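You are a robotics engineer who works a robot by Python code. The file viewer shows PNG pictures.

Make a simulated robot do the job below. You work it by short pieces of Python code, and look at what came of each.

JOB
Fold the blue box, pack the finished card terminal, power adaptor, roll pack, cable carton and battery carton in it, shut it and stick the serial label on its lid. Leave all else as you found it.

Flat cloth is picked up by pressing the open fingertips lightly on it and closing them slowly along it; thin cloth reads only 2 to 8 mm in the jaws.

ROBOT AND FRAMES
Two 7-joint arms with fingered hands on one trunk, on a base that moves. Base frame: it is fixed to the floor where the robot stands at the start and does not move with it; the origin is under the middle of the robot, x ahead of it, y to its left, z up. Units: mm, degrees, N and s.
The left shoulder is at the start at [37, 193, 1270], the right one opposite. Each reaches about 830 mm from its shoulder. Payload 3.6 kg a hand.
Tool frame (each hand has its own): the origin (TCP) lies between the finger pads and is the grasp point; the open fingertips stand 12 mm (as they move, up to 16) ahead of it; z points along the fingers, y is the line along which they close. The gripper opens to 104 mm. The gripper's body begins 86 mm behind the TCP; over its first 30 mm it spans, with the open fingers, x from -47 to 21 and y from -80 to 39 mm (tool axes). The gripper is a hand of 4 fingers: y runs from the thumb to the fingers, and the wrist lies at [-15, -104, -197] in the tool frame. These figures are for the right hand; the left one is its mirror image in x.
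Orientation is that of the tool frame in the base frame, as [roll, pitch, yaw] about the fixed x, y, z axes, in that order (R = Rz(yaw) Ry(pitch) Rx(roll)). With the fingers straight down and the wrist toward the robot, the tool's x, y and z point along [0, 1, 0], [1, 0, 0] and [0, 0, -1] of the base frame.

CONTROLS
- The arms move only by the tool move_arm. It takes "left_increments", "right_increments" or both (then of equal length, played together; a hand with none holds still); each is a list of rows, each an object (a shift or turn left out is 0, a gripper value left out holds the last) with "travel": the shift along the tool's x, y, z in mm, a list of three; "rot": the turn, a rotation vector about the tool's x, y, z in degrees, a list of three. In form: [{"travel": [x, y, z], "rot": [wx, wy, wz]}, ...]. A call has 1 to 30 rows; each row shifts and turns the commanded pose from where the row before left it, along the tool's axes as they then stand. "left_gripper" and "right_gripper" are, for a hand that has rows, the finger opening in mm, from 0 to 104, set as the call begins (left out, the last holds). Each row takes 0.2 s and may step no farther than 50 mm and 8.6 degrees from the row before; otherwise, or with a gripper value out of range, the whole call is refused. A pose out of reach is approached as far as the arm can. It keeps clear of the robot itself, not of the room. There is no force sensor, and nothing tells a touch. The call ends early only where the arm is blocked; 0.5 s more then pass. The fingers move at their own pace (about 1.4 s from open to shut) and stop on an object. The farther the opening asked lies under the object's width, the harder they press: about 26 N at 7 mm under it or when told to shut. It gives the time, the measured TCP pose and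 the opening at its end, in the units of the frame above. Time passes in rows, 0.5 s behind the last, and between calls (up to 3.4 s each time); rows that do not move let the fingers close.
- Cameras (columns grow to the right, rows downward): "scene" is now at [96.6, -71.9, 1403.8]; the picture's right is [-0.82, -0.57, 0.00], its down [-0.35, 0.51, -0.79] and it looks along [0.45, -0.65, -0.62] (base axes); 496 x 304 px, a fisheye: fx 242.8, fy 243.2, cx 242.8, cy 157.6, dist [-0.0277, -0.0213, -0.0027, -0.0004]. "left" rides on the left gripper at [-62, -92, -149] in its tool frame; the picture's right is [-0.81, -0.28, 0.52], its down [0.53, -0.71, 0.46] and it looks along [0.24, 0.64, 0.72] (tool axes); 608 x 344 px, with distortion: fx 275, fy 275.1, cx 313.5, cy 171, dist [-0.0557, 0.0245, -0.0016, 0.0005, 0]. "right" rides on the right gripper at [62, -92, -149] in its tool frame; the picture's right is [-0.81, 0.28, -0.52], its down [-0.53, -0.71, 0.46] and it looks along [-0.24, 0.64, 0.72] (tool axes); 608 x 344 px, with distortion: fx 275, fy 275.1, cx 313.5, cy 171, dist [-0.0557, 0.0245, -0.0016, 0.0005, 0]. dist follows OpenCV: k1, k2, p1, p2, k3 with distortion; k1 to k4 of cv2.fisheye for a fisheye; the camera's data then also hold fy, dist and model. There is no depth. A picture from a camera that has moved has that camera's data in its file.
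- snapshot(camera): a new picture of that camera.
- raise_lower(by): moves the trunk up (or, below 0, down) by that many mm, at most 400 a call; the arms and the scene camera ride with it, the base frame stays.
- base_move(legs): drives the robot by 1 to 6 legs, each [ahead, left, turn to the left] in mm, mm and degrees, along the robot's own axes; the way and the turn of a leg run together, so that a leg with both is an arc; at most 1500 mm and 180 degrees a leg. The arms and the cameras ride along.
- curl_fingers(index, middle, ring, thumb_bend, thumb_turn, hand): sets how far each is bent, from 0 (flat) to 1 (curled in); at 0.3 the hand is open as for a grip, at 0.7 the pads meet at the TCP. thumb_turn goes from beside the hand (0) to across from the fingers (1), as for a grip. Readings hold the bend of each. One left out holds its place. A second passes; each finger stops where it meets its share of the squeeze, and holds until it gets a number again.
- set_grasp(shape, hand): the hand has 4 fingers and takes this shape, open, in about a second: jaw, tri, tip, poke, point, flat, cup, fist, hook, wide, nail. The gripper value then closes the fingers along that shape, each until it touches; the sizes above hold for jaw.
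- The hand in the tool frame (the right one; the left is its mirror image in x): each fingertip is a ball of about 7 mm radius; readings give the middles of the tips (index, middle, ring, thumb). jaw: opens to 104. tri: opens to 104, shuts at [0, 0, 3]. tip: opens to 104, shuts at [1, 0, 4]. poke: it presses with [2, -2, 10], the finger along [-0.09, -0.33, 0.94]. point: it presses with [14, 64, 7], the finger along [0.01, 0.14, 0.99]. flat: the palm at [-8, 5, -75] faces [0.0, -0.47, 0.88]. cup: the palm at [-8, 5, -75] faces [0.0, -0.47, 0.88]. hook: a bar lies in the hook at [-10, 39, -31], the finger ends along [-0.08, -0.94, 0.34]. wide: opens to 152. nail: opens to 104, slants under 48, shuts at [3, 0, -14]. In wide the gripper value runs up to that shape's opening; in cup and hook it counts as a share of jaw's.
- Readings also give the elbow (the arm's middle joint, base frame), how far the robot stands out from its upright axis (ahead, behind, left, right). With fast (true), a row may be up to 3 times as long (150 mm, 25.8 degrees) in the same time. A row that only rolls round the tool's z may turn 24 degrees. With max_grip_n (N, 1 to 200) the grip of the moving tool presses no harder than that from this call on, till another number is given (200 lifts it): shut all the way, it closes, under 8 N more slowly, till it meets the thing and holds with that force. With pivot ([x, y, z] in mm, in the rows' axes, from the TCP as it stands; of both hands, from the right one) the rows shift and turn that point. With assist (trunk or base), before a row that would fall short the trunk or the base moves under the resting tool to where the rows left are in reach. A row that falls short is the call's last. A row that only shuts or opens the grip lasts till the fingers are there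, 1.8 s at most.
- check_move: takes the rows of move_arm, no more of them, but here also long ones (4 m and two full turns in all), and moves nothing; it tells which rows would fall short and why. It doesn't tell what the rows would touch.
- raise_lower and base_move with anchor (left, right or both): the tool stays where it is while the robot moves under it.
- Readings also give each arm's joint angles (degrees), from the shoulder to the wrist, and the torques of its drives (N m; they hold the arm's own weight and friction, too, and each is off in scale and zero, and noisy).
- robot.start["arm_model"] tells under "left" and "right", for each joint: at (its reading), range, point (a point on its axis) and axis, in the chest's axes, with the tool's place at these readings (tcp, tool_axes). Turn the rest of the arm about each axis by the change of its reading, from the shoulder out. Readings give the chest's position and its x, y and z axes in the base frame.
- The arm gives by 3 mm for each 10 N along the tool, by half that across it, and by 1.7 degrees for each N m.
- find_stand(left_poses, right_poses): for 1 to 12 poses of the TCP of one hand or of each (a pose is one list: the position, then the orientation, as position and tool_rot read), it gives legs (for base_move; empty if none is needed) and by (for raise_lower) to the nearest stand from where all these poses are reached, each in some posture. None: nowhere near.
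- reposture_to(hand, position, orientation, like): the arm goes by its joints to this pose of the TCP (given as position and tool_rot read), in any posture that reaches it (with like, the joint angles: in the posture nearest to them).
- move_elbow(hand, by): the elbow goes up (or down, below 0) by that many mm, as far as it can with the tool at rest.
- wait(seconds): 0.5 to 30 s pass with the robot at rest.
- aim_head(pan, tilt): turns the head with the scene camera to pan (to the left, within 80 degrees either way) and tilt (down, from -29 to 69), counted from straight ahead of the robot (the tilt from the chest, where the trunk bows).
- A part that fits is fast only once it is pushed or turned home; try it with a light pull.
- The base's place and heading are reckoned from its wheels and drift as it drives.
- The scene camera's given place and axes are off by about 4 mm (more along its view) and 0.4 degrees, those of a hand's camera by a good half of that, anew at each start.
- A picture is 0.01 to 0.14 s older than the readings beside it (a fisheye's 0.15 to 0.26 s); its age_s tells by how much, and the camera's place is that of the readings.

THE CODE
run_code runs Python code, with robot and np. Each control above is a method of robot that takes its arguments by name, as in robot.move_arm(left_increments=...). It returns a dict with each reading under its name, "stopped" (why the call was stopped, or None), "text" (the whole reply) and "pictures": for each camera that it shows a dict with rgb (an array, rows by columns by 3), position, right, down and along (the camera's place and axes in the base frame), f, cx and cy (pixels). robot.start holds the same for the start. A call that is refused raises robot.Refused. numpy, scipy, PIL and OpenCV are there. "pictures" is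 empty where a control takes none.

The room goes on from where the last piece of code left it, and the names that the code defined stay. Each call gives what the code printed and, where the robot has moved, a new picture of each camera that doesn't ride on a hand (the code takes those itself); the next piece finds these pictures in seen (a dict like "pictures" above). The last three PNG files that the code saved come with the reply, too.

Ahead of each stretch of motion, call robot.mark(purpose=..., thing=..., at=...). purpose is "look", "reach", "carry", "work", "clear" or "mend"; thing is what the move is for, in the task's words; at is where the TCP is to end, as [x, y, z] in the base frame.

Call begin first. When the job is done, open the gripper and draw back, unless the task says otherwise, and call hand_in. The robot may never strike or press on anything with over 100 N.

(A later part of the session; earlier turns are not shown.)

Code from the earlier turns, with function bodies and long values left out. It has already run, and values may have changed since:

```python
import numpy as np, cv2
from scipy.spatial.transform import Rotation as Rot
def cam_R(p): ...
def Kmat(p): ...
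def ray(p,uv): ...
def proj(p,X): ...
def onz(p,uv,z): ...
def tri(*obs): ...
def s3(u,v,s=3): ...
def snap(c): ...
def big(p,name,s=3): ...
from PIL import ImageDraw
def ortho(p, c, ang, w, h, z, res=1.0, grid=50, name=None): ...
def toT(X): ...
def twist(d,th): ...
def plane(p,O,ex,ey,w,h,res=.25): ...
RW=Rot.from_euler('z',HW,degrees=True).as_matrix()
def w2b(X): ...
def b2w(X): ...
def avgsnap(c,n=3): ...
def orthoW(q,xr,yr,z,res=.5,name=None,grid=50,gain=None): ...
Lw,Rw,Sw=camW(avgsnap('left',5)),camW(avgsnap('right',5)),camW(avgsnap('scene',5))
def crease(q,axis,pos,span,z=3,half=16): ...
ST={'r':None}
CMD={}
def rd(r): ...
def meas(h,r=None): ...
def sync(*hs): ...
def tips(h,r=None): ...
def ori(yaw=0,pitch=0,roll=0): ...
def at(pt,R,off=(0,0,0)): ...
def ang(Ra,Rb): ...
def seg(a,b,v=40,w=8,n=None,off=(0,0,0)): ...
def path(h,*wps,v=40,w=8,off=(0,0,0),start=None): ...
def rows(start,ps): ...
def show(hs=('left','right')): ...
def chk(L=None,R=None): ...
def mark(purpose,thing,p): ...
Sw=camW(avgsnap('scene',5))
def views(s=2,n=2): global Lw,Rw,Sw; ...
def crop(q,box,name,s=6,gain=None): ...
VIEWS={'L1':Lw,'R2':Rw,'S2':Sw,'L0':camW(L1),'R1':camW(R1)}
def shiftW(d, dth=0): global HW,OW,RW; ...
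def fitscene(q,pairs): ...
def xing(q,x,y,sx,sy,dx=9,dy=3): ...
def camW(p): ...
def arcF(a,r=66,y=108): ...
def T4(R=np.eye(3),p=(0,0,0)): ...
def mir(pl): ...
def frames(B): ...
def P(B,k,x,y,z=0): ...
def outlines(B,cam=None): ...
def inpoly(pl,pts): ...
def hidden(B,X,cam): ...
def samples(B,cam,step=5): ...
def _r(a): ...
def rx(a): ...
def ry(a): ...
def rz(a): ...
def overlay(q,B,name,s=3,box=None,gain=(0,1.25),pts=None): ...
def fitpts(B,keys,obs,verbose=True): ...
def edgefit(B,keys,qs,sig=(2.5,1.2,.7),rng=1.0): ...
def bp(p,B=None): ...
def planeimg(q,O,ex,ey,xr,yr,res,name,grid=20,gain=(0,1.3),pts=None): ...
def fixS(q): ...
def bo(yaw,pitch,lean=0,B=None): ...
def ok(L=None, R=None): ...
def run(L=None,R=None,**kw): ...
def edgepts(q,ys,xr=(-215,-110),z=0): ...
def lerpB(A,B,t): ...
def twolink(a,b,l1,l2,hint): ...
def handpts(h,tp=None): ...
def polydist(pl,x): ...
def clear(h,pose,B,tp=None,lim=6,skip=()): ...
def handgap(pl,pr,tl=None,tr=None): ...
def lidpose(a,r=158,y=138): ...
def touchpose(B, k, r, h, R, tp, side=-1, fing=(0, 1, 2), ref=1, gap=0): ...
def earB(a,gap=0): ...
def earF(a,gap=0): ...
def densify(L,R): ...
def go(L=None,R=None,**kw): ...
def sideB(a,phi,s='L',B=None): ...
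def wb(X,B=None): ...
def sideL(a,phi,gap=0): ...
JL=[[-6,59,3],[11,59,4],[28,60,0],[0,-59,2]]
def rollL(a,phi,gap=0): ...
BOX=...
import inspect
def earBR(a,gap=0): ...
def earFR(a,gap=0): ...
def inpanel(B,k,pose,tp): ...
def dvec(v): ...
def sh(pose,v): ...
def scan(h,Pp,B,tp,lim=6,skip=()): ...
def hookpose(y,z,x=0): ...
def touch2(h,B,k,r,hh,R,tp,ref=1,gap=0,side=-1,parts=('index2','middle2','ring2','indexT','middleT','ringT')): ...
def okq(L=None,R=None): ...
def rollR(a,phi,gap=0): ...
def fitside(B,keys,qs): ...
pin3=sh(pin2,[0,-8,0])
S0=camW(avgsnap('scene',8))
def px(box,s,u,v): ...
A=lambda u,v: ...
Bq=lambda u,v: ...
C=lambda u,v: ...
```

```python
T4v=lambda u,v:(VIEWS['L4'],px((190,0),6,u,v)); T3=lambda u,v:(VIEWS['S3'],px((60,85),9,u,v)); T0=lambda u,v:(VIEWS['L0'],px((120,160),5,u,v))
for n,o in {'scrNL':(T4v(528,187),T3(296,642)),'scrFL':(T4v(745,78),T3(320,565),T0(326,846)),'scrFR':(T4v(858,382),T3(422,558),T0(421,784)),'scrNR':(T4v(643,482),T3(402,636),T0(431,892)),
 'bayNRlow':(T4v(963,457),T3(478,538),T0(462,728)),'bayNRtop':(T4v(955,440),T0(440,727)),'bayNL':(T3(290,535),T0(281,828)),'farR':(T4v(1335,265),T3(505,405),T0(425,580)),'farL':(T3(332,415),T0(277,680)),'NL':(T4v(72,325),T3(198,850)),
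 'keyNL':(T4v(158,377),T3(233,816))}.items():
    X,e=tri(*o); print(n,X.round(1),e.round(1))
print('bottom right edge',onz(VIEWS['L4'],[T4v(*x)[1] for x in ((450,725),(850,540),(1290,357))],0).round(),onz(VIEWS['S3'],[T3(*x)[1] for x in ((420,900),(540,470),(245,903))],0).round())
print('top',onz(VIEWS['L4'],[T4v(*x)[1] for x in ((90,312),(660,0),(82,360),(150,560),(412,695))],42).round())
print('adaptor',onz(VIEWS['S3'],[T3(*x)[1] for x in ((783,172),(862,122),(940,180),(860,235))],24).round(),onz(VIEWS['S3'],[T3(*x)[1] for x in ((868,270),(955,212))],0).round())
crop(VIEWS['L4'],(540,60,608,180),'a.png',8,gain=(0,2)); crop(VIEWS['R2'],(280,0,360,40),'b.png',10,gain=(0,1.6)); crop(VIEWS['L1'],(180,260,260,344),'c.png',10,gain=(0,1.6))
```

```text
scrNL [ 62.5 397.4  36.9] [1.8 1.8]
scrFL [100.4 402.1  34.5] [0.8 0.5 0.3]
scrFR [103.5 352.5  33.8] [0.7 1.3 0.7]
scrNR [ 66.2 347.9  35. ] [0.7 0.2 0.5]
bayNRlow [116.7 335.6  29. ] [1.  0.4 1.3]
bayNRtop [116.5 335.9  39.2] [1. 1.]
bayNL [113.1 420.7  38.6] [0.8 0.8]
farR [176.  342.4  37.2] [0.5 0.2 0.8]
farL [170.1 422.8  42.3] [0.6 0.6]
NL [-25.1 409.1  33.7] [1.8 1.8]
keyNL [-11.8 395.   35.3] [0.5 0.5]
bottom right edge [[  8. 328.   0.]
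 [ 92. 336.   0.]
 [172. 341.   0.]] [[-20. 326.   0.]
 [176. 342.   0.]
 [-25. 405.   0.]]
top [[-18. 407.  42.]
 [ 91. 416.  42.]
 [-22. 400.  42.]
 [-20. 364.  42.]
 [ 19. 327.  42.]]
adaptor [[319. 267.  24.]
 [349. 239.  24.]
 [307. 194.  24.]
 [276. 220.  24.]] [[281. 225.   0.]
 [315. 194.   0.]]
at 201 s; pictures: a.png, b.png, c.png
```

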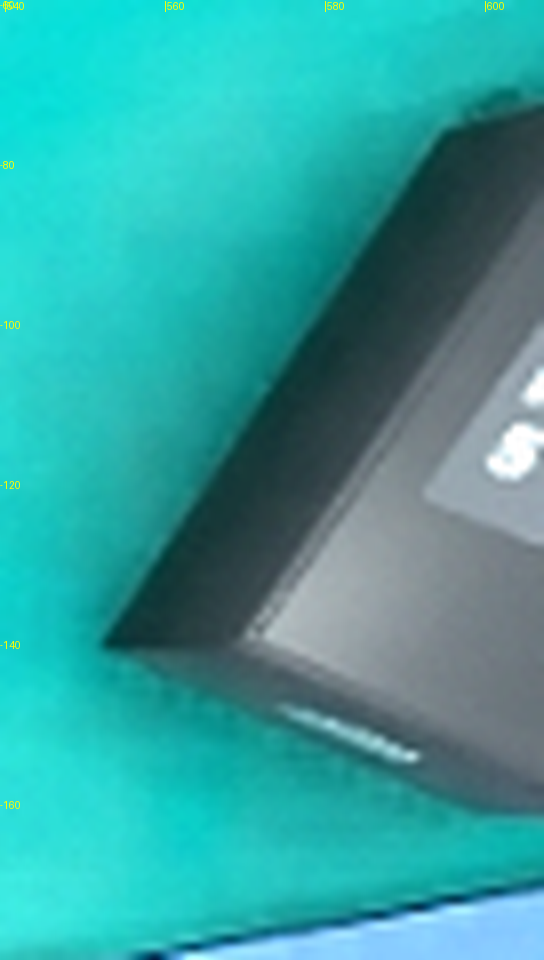

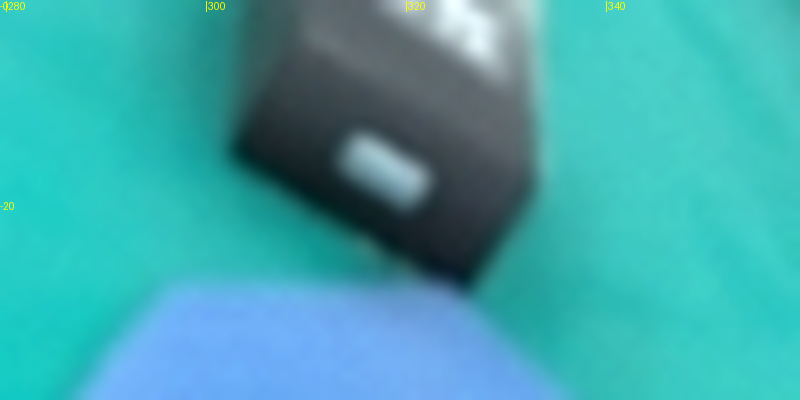

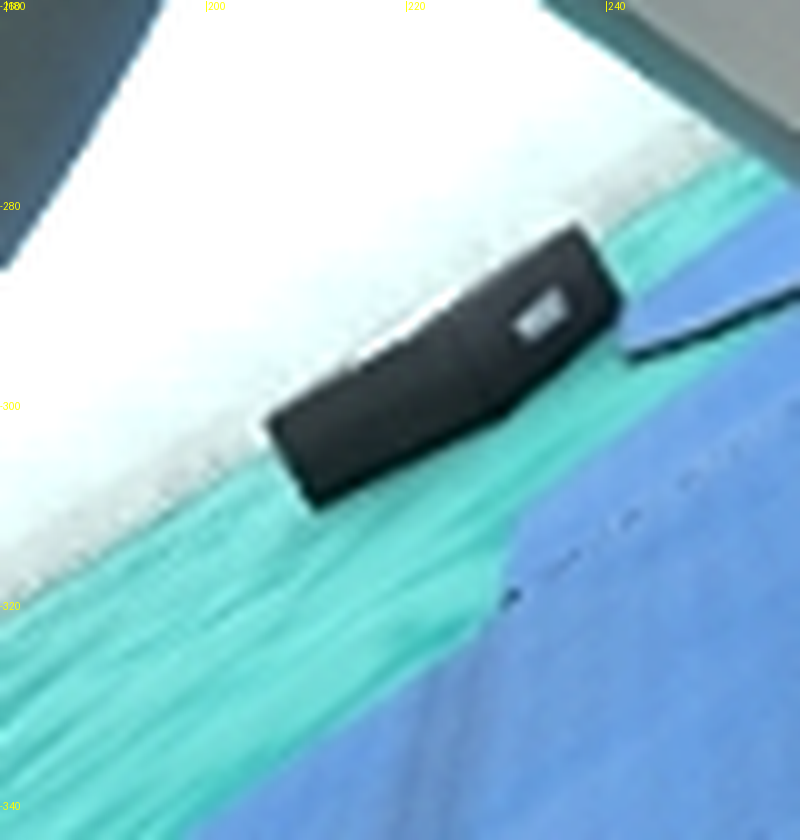

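```python
def toB(pose): return [float(x) for x in w2b(pose[0])]+[float(x) for x in Rot.from_matrix(RW@pose[1]).as_euler('xyz',degrees=True)]
AM=robot.start['arm_model']
def chest(r=None):
    r=r or ST['r']; return b2w(r['chest position']), RW.T@np.array(r['chest axes']).T
def fk(h,q,C=None):
    m=AM[h]; c,Rc=C or chest(); Rr=np.eye(3); t=np.zeros(3); pts=[]
    for a0,pt,ax,qi in zip(m['at'],m['point'],m['axis'],q):
        pt=np.array(pt); pts.append(c+Rc@(Rr@pt+t)); ax=np.array(ax)/np.linalg.norm(ax)
        Rj=Rot.from_rotvec(ax*np.radians(qi-a0)).as_matrix(); t=Rr@(pt-Rj@pt)+t; Rr=Rr@Rj
    return c+Rc@(Rr@np.array(m['tcp'])+t), Rc@Rr@np.array(m['tool_axes']).T, np.array(pts)
for h in ('left','right'):
    p,R,pts=fk(h,ST['r'][h+'_joint angles']); print(h,p-meas(h)[0],ang(R,meas(h)[1]),pts.round().tolist(),b2w(ST['r'][h+'_elbow']))
from scipy.optimize import least_squares
def ik(h,pose,q0,C=None,wq=.02):
    lo,hi=np.array(AM[h]['range']).T; q0=np.clip(q0,lo+.5,hi-.5)
    def f(q):
        p,R,_=fk(h,q,C); return np.r_[p-pose[0],3*Rot.from_matrix(R@pose[1].T).as_rotvec(degrees=True),wq*(q-q0)]
    s=least_squares(f,q0,bounds=(lo,hi)); return s.x,np.linalg.norm(s.fun[:6]),fk(h,s.x,C)[2]
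Lposes=[(np.array([85,377,18.]),ori(94.7,0,0)),(np.array([314,230,13.]),rz(-42)@ry(0)@ori(0,0,0))]
print(robot.find_stand(left_poses=[toB(x) for x in Lposes],right_poses=[toB((np.array([164,-392,16.]),ori(-4,0,0))),toB((np.array([63,-560,11.]),ori(0,0,0)))])['text'])
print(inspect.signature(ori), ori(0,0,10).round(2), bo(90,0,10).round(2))
```

```text
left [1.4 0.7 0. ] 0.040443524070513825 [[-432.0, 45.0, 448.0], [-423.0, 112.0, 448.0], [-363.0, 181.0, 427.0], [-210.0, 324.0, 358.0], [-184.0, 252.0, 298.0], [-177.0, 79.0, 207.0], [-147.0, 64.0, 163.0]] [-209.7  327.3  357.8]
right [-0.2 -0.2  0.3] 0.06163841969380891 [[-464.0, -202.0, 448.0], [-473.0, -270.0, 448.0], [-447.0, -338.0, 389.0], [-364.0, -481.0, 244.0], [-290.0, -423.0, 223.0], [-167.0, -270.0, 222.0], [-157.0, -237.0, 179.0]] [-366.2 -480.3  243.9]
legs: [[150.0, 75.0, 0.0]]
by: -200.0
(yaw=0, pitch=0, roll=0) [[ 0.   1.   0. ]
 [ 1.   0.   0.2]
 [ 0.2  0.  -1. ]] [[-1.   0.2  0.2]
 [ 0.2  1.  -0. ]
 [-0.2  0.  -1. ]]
at 203 s; pictures: scene
```

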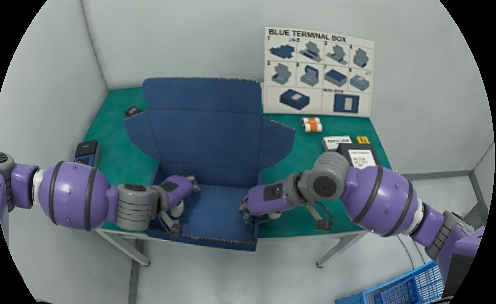

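```python
c0,Rc0=chest(); hd=rz(-45.7+38.3)
def stand(a,l): return (c0+hd@np.array([a,l,0.]),Rc0)
qL=np.array(ST['r']['left_joint angles']); qR=np.array(ST['r']['right_joint angles'])
def tryp(name,h,pose,C,q0=None):
    q,e,pts=ik(h,pose,(qL if h=='left' else qR) if q0 is None else q0,C)
    print(name,h,'err %.1f'%e,'q',q.round().astype(int).tolist(),'elbow',pts[3].round().astype(int).tolist(),'wrist',pts[5].round().astype(int).tolist(),'sw %d'%np.linalg.norm(pts[5]-pts[1])); return q
for a,l in ((110,0),(120,40)):
    C=stand(a,l); print(a,l)
    tryp('term','left',(np.array([85,377,18.]),ori(94.7,0,0)),C)
    for rl in (25,35,45): tryp('adap%d'%rl,'left',(np.array([314,230,13.]),ori(-42,0,rl)),C)
    tryp('roll','right',(np.array([164,-392,16.]),ori(-4,0,0)),C)
    tryp('roll90','right',(np.array([164,-392,16.]),ori(86,0,-15)),C)
    tryp('cab','right',(np.array([75,-458,12.]),ori(-2,-15,0)),C)
    tryp('bat','right',(np.array([63,-560,11.]),ori(0,0,0)),C)
    tryp('termplace','left',(np.array([-28,-45,125.]),ori(-7,0,0)),C)
```

```text
110 0
term left err 0.0 q [83, 66, -102, 83, 52, -79, 135] elbow [-144, 353, 382] wrist [79, 272, 215] sw 488
adap25 left err 0.2 q [72, 40, -69, 42, 84, -25, -51] elbow [-77, 251, 310] wrist [190, 248, 198] sw 581
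adap35 left err 0.0 q [94, 39, -132, 52, 0, -7, 74] elbow [-48, 246, 374] wrist [169, 225, 183] sw 564
adap45 left err 0.0 q [90, 41, -125, 57, -8, -20, 70] elbow [-55, 253, 361] wrist [150, 204, 163] sw 554
roll right err 0.0 q [49, 34, -38, 80, 30, -56, 25] elbow [-223, -463, 233] wrist [59, -400, 213] sw 497
roll90 right err 0.1 q [66, 30, -43, 44, 90, -70, -106] elbow [-157, -449, 280] wrist [120, -494, 210] sw 578
cab right err 0.0 q [50, 50, -45, 85, 50, -63, 20] elbow [-256, -524, 278] wrist [25, -471, 230] sw 483
bat right err 0.0 q [40, 62, -40, 80, 64, -36, 3] elbow [-314, -558, 305] wrist [-41, -575, 208] sw 496
termplace left err 0.0 q [89, 43, -106, 142, 24, -93, 104] elbow [-57, 259, 367] wrist [-130, -17, 322] sw 251
120 40
term left err 0.0 q [83, 66, -102, 91, 51, -83, 141] elbow [-127, 390, 381] wrist [79, 272, 215] sw 463
adap25 left err 0.3 q [90, 42, -115, 55, 79, -11, -10] elbow [-42, 296, 366] wrist [189, 248, 198] sw 559
adap35 left err 0.0 q [97, 39, -133, 62, 5, -15, 69] elbow [-30, 285, 385] wrist [169, 225, 183] sw 544
adap45 left err 0.0 q [92, 40, -127, 66, -4, -28, 67] elbow [-36, 288, 368] wrist [150, 204, 163] sw 535
roll right err 0.0 q [47, 39, -37, 81, 35, -53, 22] elbow [-226, -446, 242] wrist [59, -400, 213] sw 494
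roll90 right err 0.1 q [65, 33, -41, 42, 91, -73, -111] elbow [-151, -425, 284] wrist [120, -494, 210] sw 581
cab right err 0.0 q [49, 54, -45, 83, 56, -59, 15] elbow [-257, -501, 292] wrist [25, -471, 230] sw 487
bat right err 0.0 q [40, 65, -43, 75, 75, -32, -8] elbow [-305, -527, 319] wrist [-41, -575, 208] sw 510
termplace left err 0.0 q [87, 34, -103, 140, 25, -100, 107] elbow [-25, 251, 348] wrist [-130, -17, 322] sw 260
at 203 s; pictures: none, as the robot has not moved
```

```python
BOX.update(x=-102,y=-30,th=-13.2,OR=89,SR=90,IR=90,BR=90,FR=90)
NEW=dict(BOX,x=15,y=-55,th=-7)
def carryB(pose,B0,B1):
    T=frames(B1)['base']@np.linalg.inv(frames(B0)['base']); return (T[:3,:3]@pose[0]+T[:3,3],T[:3,:3]@pose[1])
pl,Rl=meas('left')
Lp=path('left',(pl+[0,0,40],CMD['left'][1]),(pl+[8,8,92],ori(-22,0,0)),(np.array([-72,110,108.]),ori(15,0,0)),(np.array([-80,215,90.]),ori(55,0,0)),v=42,w=8.4)
seat=sh(pin3,[0,-2,-1]); hold=(meas('right')[0]+[0,0,.5],pin3[1])
n=len(Lp); ts=np.r_[np.zeros(5),np.linspace(0,1,n-5)]; ts=ts*ts*(3-2*ts)
Bs=[dict(BOX,**{k:BOX[k]+(NEW[k]-BOX[k])*t for k in ('x','y','th')}) for t in ts]
Rp=[seat,seat]+[carryB(hold,BOX,b) for b in Bs[2:]]
for i,(q,b) in enumerate(zip(Lp,Bs)):
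    c=clear('left',q,b,JL,10)
    if c and i>0: print(i,q[0].round(),c)
print(n,[handgap(a,b,JL)[0] for a,b in zip(Lp,Rp)],okq([Lp[0]]*0+Lp,Rp))
tryp('hover','left',Lp[-1],chest())
```

```text
14 [118, 119, 127, 140, 163, 177, 183, 190, 200, 213, 227, 243, 257, 271] ok
hover left err 0.0 q [89, 71, -105, 128, 35, -93, 130] elbow [-265, 379, 401] wrist [-152, 138, 287] sw 315
at 205 s; pictures: scene
```

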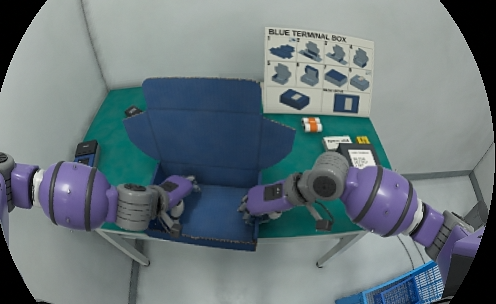

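```python
Lp2=[CMD['left']]*2+Lp; Rp2=[seat,seat]+Rp
mark('carry','blue box',Rp2[-1][0])
go(Lp2,Rp2)
p,R=CMD['right']
Ro=[(p,R)]*2+path('right',(p+[0,0,30],R),v=15)
mark('clear','right side wall of the blue box',Ro[-1][0])
go(R=Ro,rg=70)
sync('left')
views(2)
B2=edgefit(NEW,['x','y','th','OR','F','B','lid'],[Sw,Lw,Rw],sig=(4,2.5,1.2,.7))
overlay(Sw,B2,'a.png',3);overlay(Lw,B2,'b.png',2);overlay(Rw,B2,'c.png',2)
```

```text
left tcp [-82.1 214.5  89.7] meas-cmd [-2.1 -0.5 -0.3] rot err 0.2 open 98.9 elbow [-262.2  377.3  404.8] 
   tips [[-43.5, 259.4, 86.1], [-56.9, 269.4, 85.4], [-71.3, 279.0, 88.7], [-116.3, 165.7, 87.8]] 
   q [90.9, 70.3, -107.4, 128.7, 35.2, -92.8, 131.5] tau [11.78, 1.32, 7.29, 1.34, -0.4, -0.5, 0.22]
right tcp [ -16.8 -188.2   27.5] meas-cmd [-0.   3.7  0.6] rot err 0.3 open 12.3 elbow [-280.2 -426.   254.1] 
   tips [[-20.1, -168.6, 23.6], [-2.6, -171.3, 27.1], [11.4, -174.6, 31.0], [-17.7, -187.6, 26.4]] 
   q [61.5, 29.3, -58.1, 78.3, 82.8, -63.2, -60.6] tau [12.48, 2.96, 5.78, 2.88, -0.14, 0.64, 0.0]
right tcp [ -16.2 -187.8   56.9] meas-cmd [0.5 4.1 0. ] rot err 0.6 open 71.2 elbow [-279.5 -436.3  265.3] 
   tips [[-15.8, -145.7, 53.8], [0.8, -146.7, 54.5], [16.5, -148.9, 58.8], [-22.2, -230.2, 53.4]] 
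   q [63.3, 30.7, -57.3, 82.6, 82.7, -65.5, -56.4] tau [12.81, 2.03, 5.68, 3.46, 0.25, 0.45, 0.14]
{'x': 25.7, 'y': -53.9, 'th': -12.6, 'OR': 90.8, 'F': 86.3, 'B': 79.7, 'lid': 8.4}
at 213 s; pictures: scene, a.png, b.png, c.png
```

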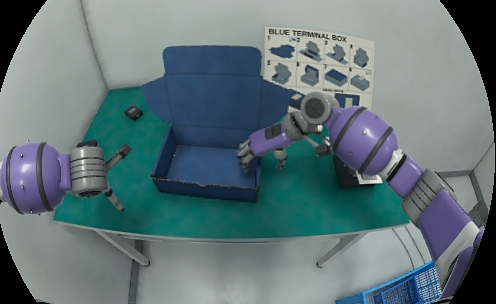

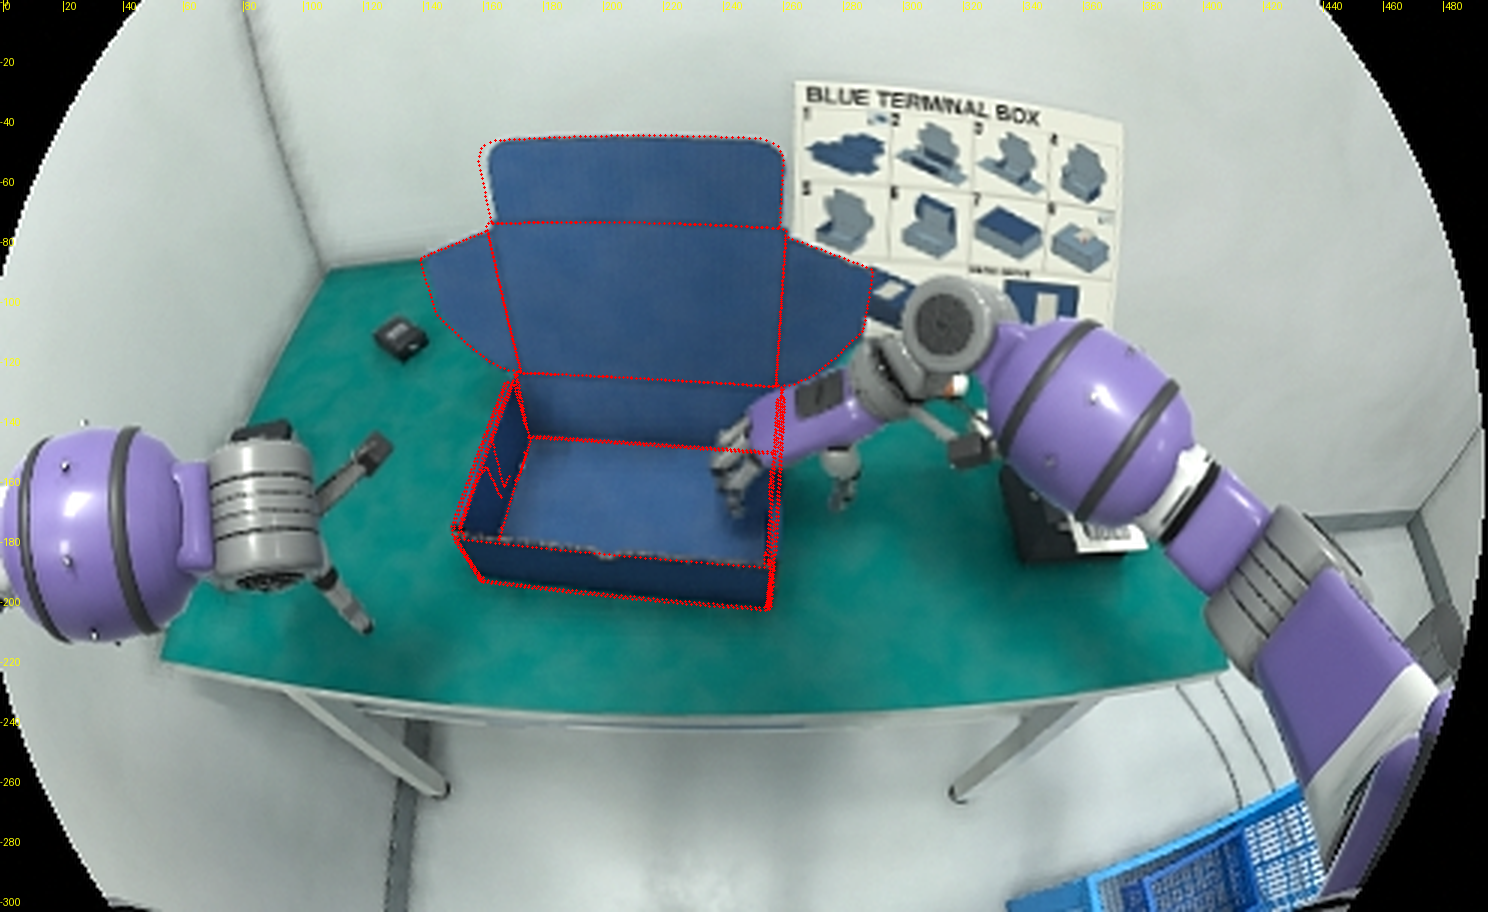

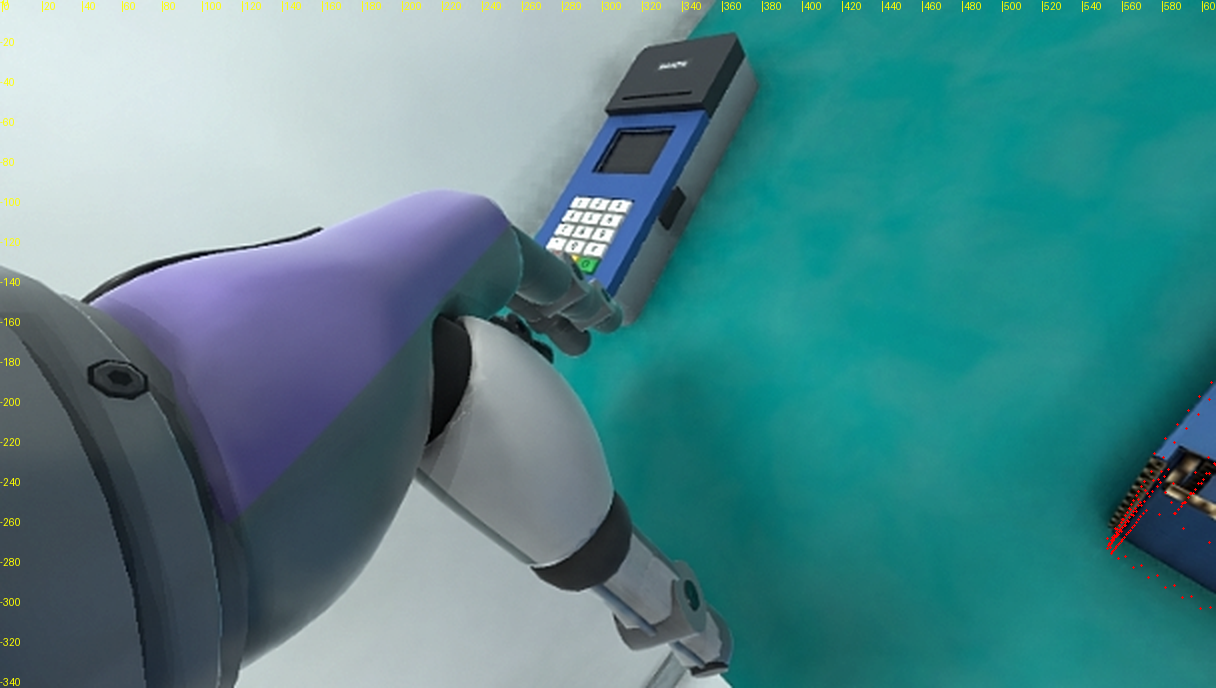

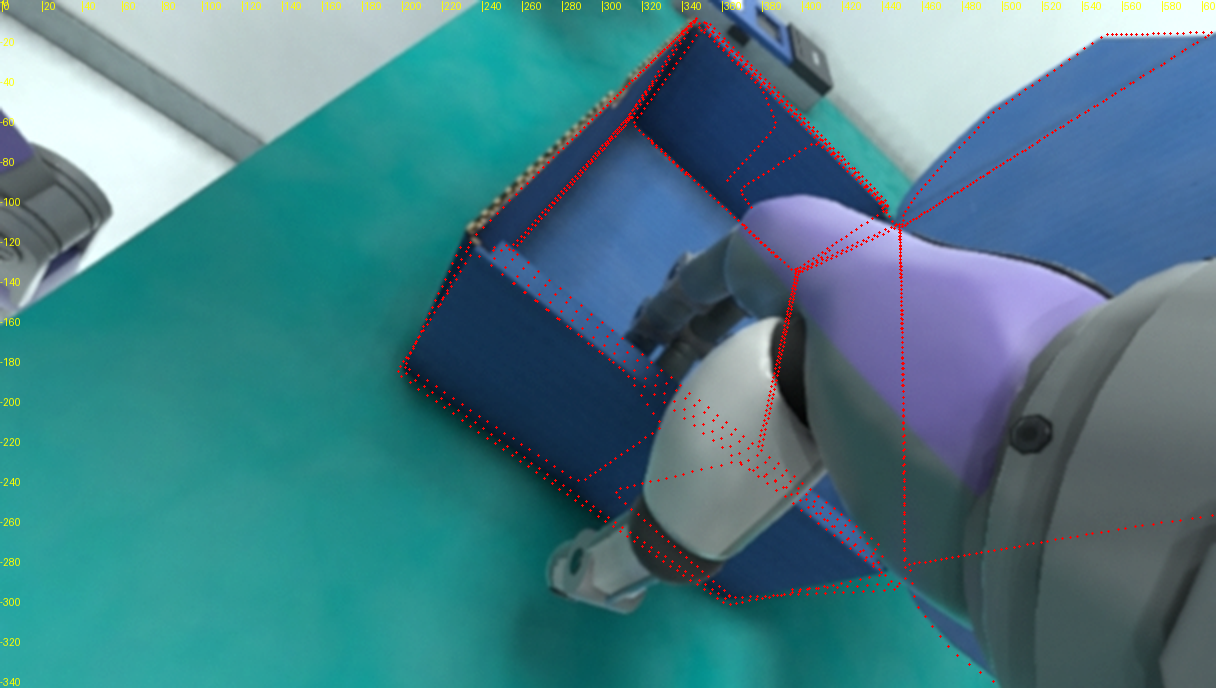

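```python
BOX.update({k:B2[k] for k in ('x','y','th')}); BOX.update(B=84,lid=4)
VIEWS['S6']=Sw; VIEWS['L6']=Lw
sync('right'); p,R=CMD['right']
Rp=path('right',(p+[-6,0,44],R),(np.array([-75,-245,125.]),ori(80,0,0)),(np.array([-135,-275,130.]),ori(72,0,0)),v=42)
scan('right',Rp,BOX,None)
mark('clear','right side wall of the blue box',Rp[-1][0])
run(R=Rp,quiet=True)
d=hd@np.array([110,8,0.])
mark('reach','card terminal',CMD['left'][0]+d)
r=rd(robot.base_move(legs=[[110,8,0]])); print(r['stopped'],r['robot x, y, heading'])
sync(); show()
views(2,4)
overlay(Sw,BOX,'a.png',3,pts=[[101.3,-410.1,18.2],[97.2,-506.4,19.3],[49.5,-408.9,18.7],[.9,-439.2,72],[-7.5,-516.7,71],[96.4,-539,13],[281,225,0],[315,194,0],[176,342.4,38],[170,422.8,40]])
overlay(Lw,BOX,'b.png',2,pts=[[62.5,397.4,35],[100.4,402.1,35],[103.5,352.5,35],[66.2,347.9,35],[281,225,0],[315,194,0]]);overlay(Rw,BOX,'c.png',2)
```

```text
None [215.1, -481.1, -45.8]
left tcp [ 26.9 208.5  90.2] meas-cmd [0. 0. 0.] rot err 0.0 open 98.9 elbow [-156.3  373.9  404.1] 
   tips [[65.5, 253.4, 86.5], [52.1, 263.3, 85.8], [37.7, 273.0, 89.2], [-7.3, 159.7, 88.4]] 
   q [90.6, 70.1, -107.6, 128.4, 35.0, -92.6, 131.5] tau [11.83, 1.37, 7.04, 1.26, -0.35, -0.42, 0.27]
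right tcp [ -28.1 -281.2  132.1] meas-cmd [0. 0. 0.] rot err 0.0 open 71.2 elbow [-284.5 -549.3  323.6] 
   tips [[-20.5, -239.9, 128.0], [-4.4, -243.7, 127.9], [10.9, -248.6, 131.4], [-41.5, -321.9, 129.9]] 
   q [53.8, 61.0, -49.6, 118.1, 87.2, -62.9, -36.7] tau [8.58, 6.3, 6.11, 2.59, 0.14, 0.51, 0.08]
at 217 s; pictures: scene, a.png, b.png, c.png
```

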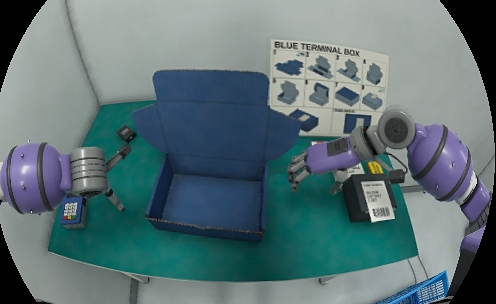

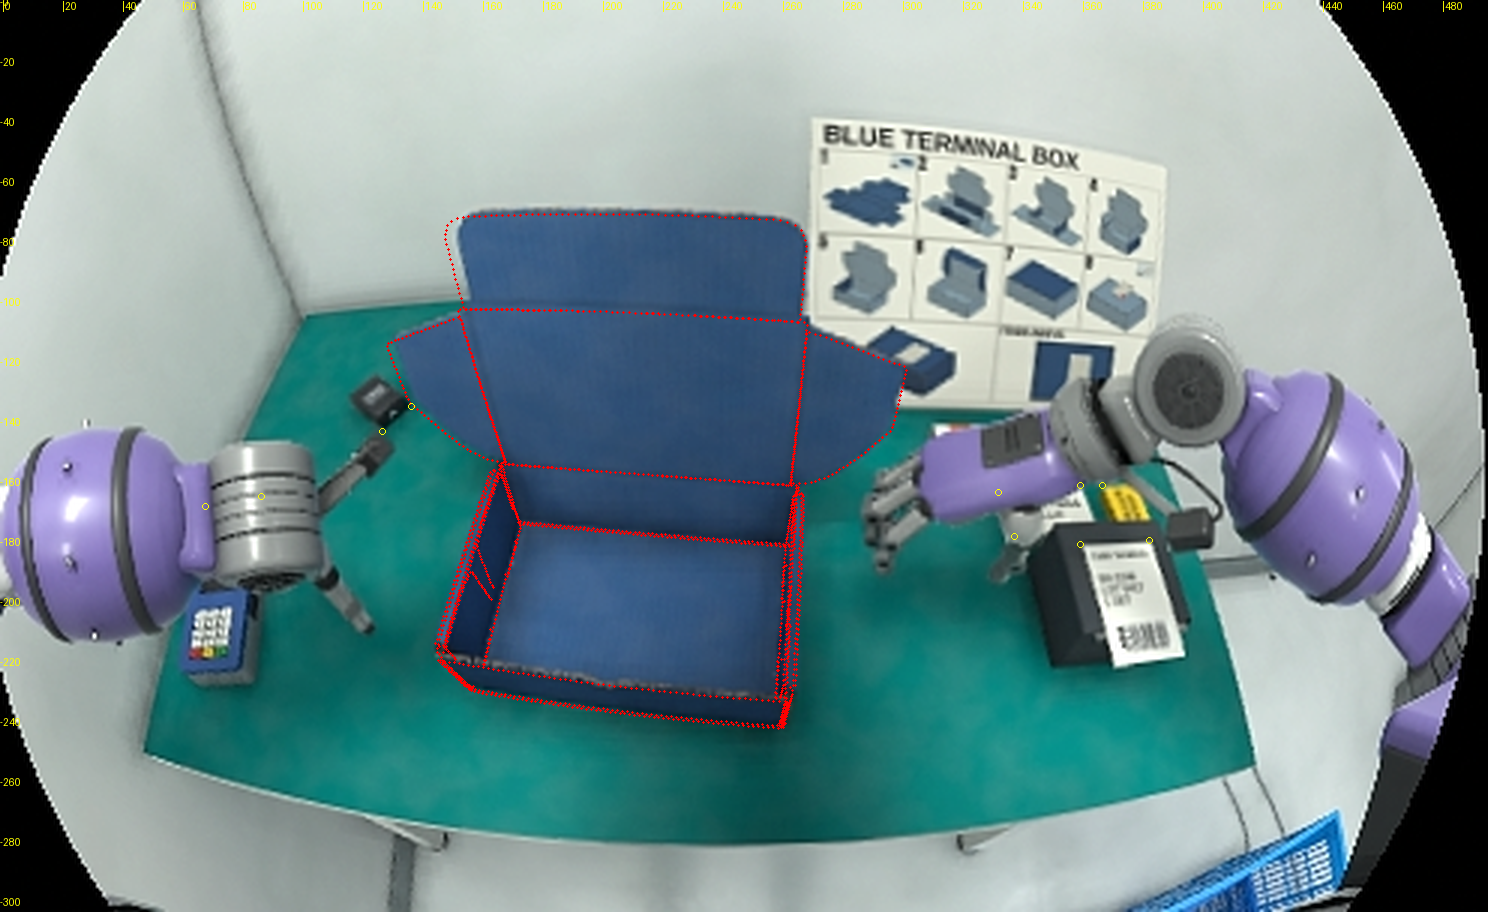

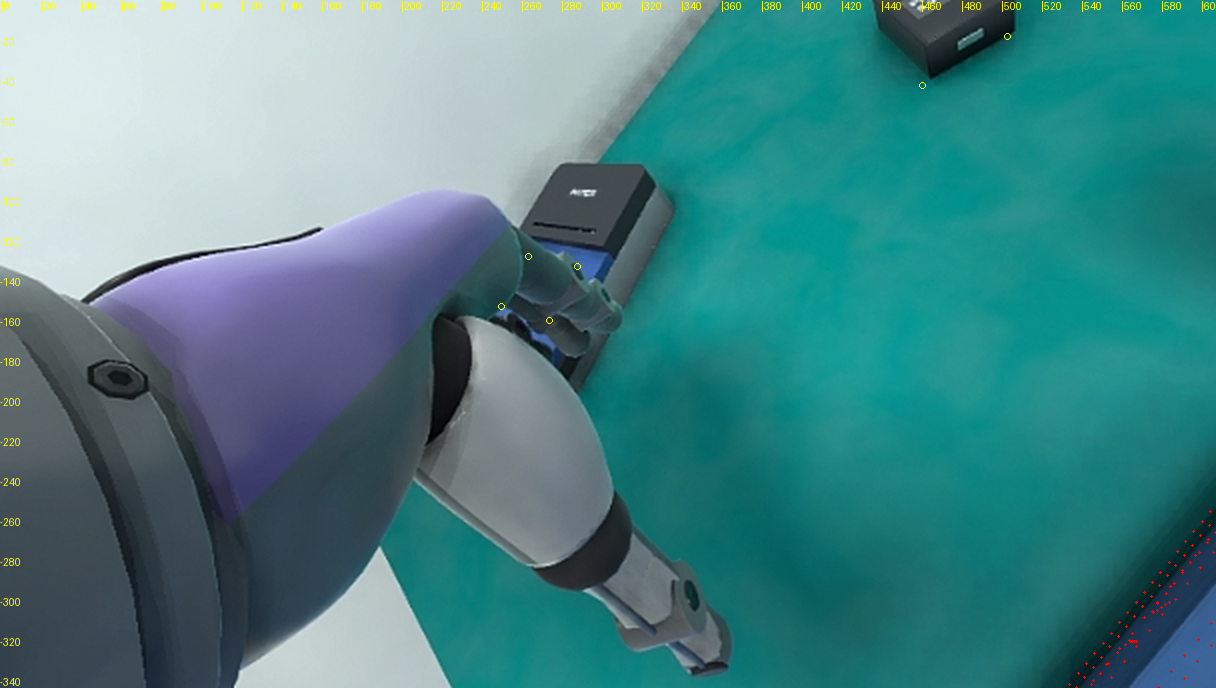

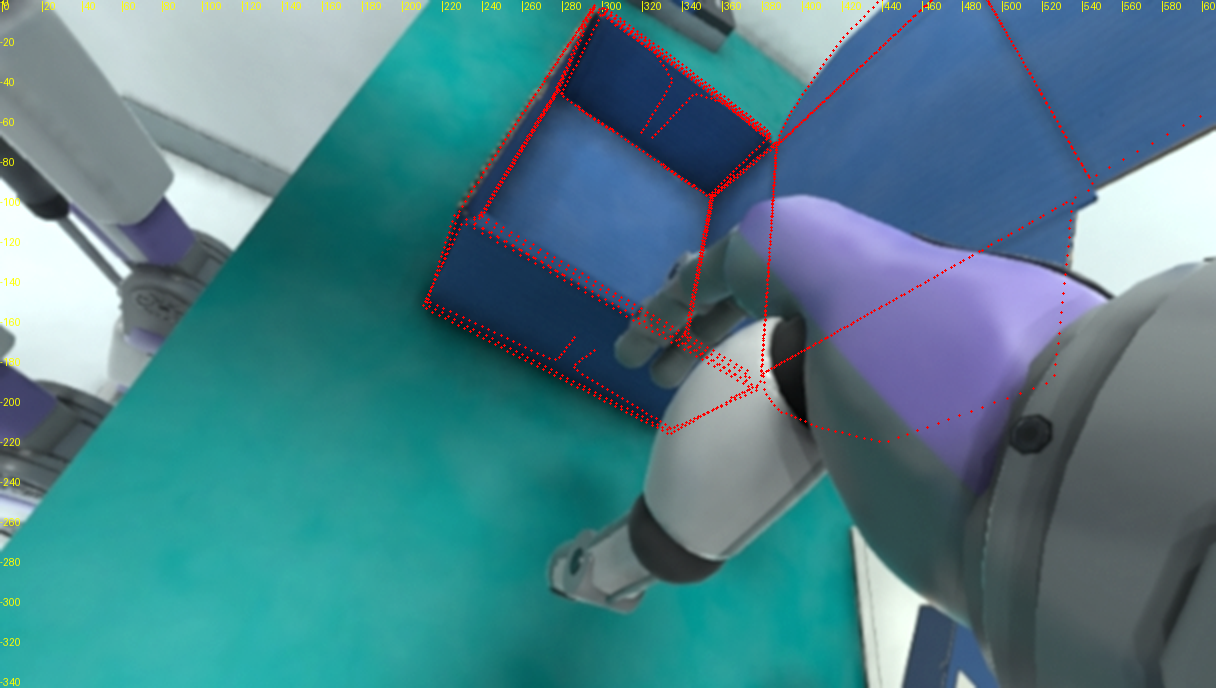

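```python
VIEWS['S7']=Sw; VIEWS['L7']=Lw; VIEWS['R7']=Rw
B2=edgefit(BOX,['x','y','th','F','B','lid'],[Sw,Lw,Rw]); BOX.update(B2)
print('table left edge',onz(Lw,[(356.5,0),(300,80)],0).round(1),onz(VIEWS['L6'],[(356,0),(345,17)],0).round(1),onz(Sw,[(48,250),(101.5,105)],0).round(1))
def cuboid(c,th,l,w,z0,z1):
    Rz=rz(th); V=np.array([[sx*l/2,sy*w/2,z] for z in (z0,z1) for sx,sy in ((1,1),(1,-1),(-1,-1),(-1,1))])@Rz.T+[c[0],c[1],0]
    E=[(i,(i+1)%4) for i in range(4)]+[(4+i,4+(i+1)%4) for i in range(4)]+[(i,i+4) for i in range(4)]
    return [(V[a],V[b]) for a,b in E]
def wire(q,edges,name,box=None,s=4,gain=(0,1.3)):
    if box is None:
        uv=proj(q,np.array([e for ed in edges for e in ed])); H,W_=q['rgb'].shape[:2]
        box=(int(max(0,uv[:,0].min()-20)),int(max(0,uv[:,1].min()-20)),int(min(W_,uv[:,0].max()+20)),int(min(H,uv[:,1].max()+20)))
        s=max(2,int(min(1100/(box[2]-box[0]),800/(box[3]-box[1]))))
    I=crop(q,box,name,s,gain); d=ImageDraw.Draw(I)
    for a,b in edges:
        X=a+np.linspace(0,1,max(2,int(np.linalg.norm(b-a)/3)))[:,None]*(b-a)
        for u,v in (proj(q,X)-box[:2]+.5)*s-.5:
            if abs(u)<5e3 and abs(v)<5e3: d.ellipse([u-1,v-1,u+1,v+1],fill='red')
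    I.save(name)
TERM=dict(c=(76,376),th=4.7,l=198,w=84,z0=0,z1=35)
wire(VIEWS['L6'],cuboid(**TERM),'a.png'); wire(Lw,cuboid(**TERM),'b.png'); wire(VIEWS['L4'],cuboid(**TERM),'c.png')
```

```text
{'x': 26.7, 'y': -53.1, 'th': -12.9, 'F': 86.5, 'B': 83.5, 'lid': 3.0}
table left edge [[386.2 436.5   0. ]
 [210.  445.    0. ]] [[280.2 444.1  -0. ]
 [240.3 443.5   0. ]] [[-104.3  479.3    0. ]
 [ 531.   408.3    0. ]]
at 217 s; pictures: a.png, b.png, c.png
```

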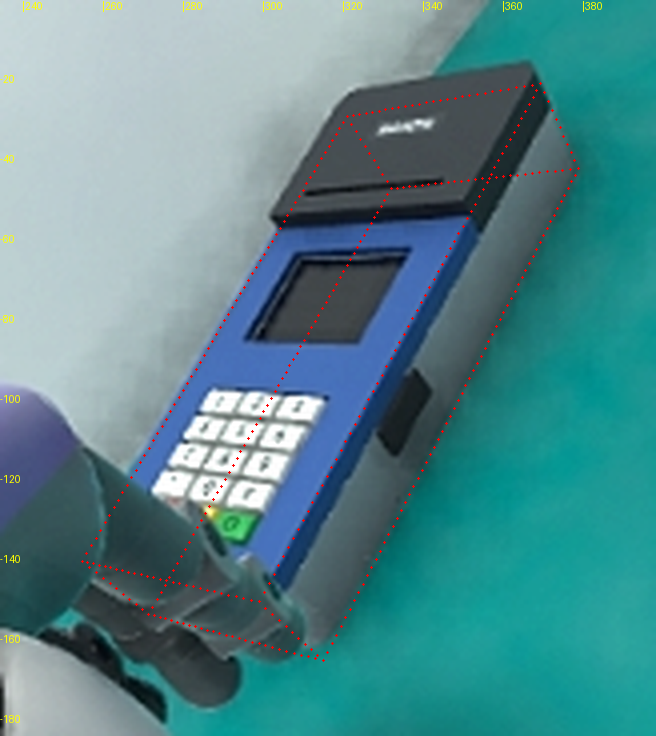

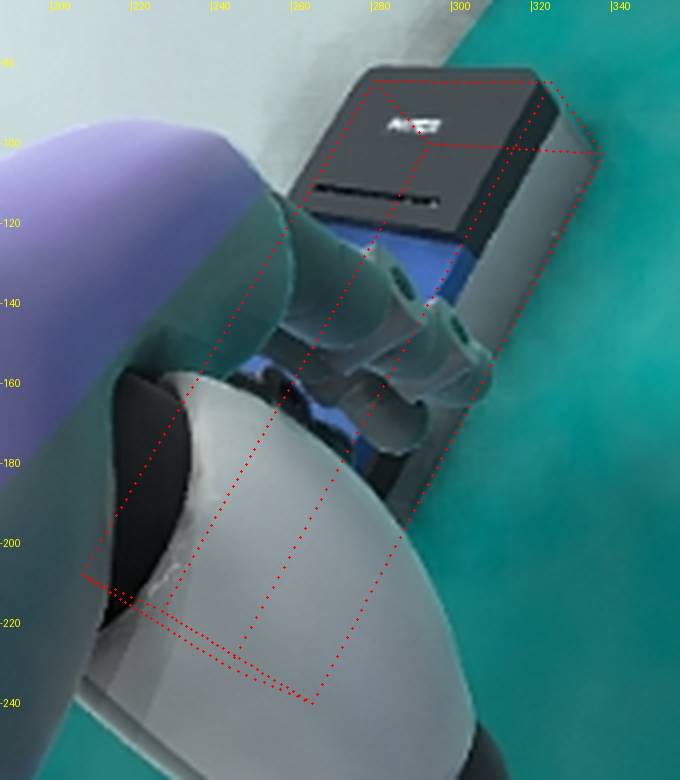

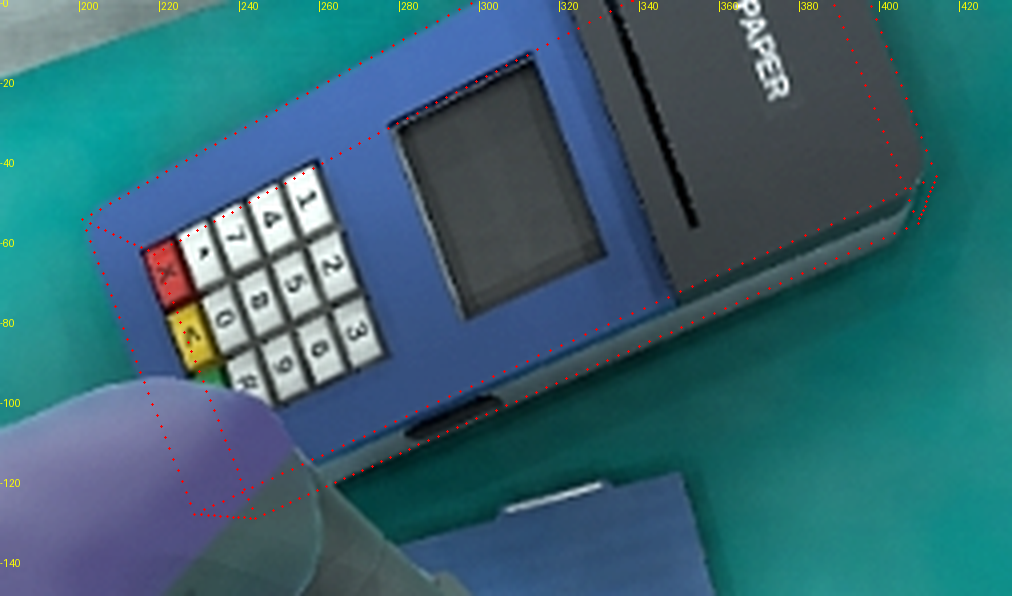

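```python
u=rz(4.7)@np.array([1,0,0.])
gT=(np.array([76,376,20.])+10*u,ori(94.7,0,0))
Lp=path('left',(np.array([66,330,84.]),ori(84,0,0)),(gT[0]+[-2,-4,56],gT[1]),(gT[0]+[0,0,28],gT[1],25),gT+(15,),v=40,w=8)
q=np.array(ST['r']['left_joint angles'])
for x in Lp[::2]: q=tryp('',"left",x,chest(),q)
mark('reach','card terminal',gT[0])
run(L=Lp,lg=100)
views(2)
```

```text
left err 0.0 q [91, 72, -106, 124, 38, -92, 132] elbow [-162, 378, 407] wrist [-25, 153, 286] sw 335
 left err 0.0 q [92, 73, -104, 112, 45, -90, 134] elbow [-169, 382, 411] wrist [18, 201, 283] sw 383
 left err 0.0 q [91, 72, -103, 99, 51, -88, 134] elbow [-163, 378, 409] wrist [59, 247, 277] sw 434
 left err 0.0 q [89, 70, -103, 90, 54, -85, 134] elbow [-152, 371, 402] wrist [79, 269, 259] sw 465
 left err 0.0 q [86, 67, -104, 86, 53, -81, 135] elbow [-144, 363, 390] wrist [80, 271, 231] sw 479
left tcp [ 87.7 375.5  19.2] meas-cmd [ 1.7 -1.3 -0.8] rot err 0.2 open 97.6 elbow [-137.9  358.4  382.4] 
   tips [[89.6, 432.9, 16.3], [72.8, 430.8, 15.0], [55.2, 430.1, 18.4], [92.4, 317.2, 17.4]] 
   q [82.7, 65.4, -101.9, 83.4, 52.2, -79.7, 135.4] tau [13.76, 3.92, 6.87, -0.71, -0.37, -0.42, 0.27]
at 219 s; pictures: scene, a.png, b.png, c.png
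```

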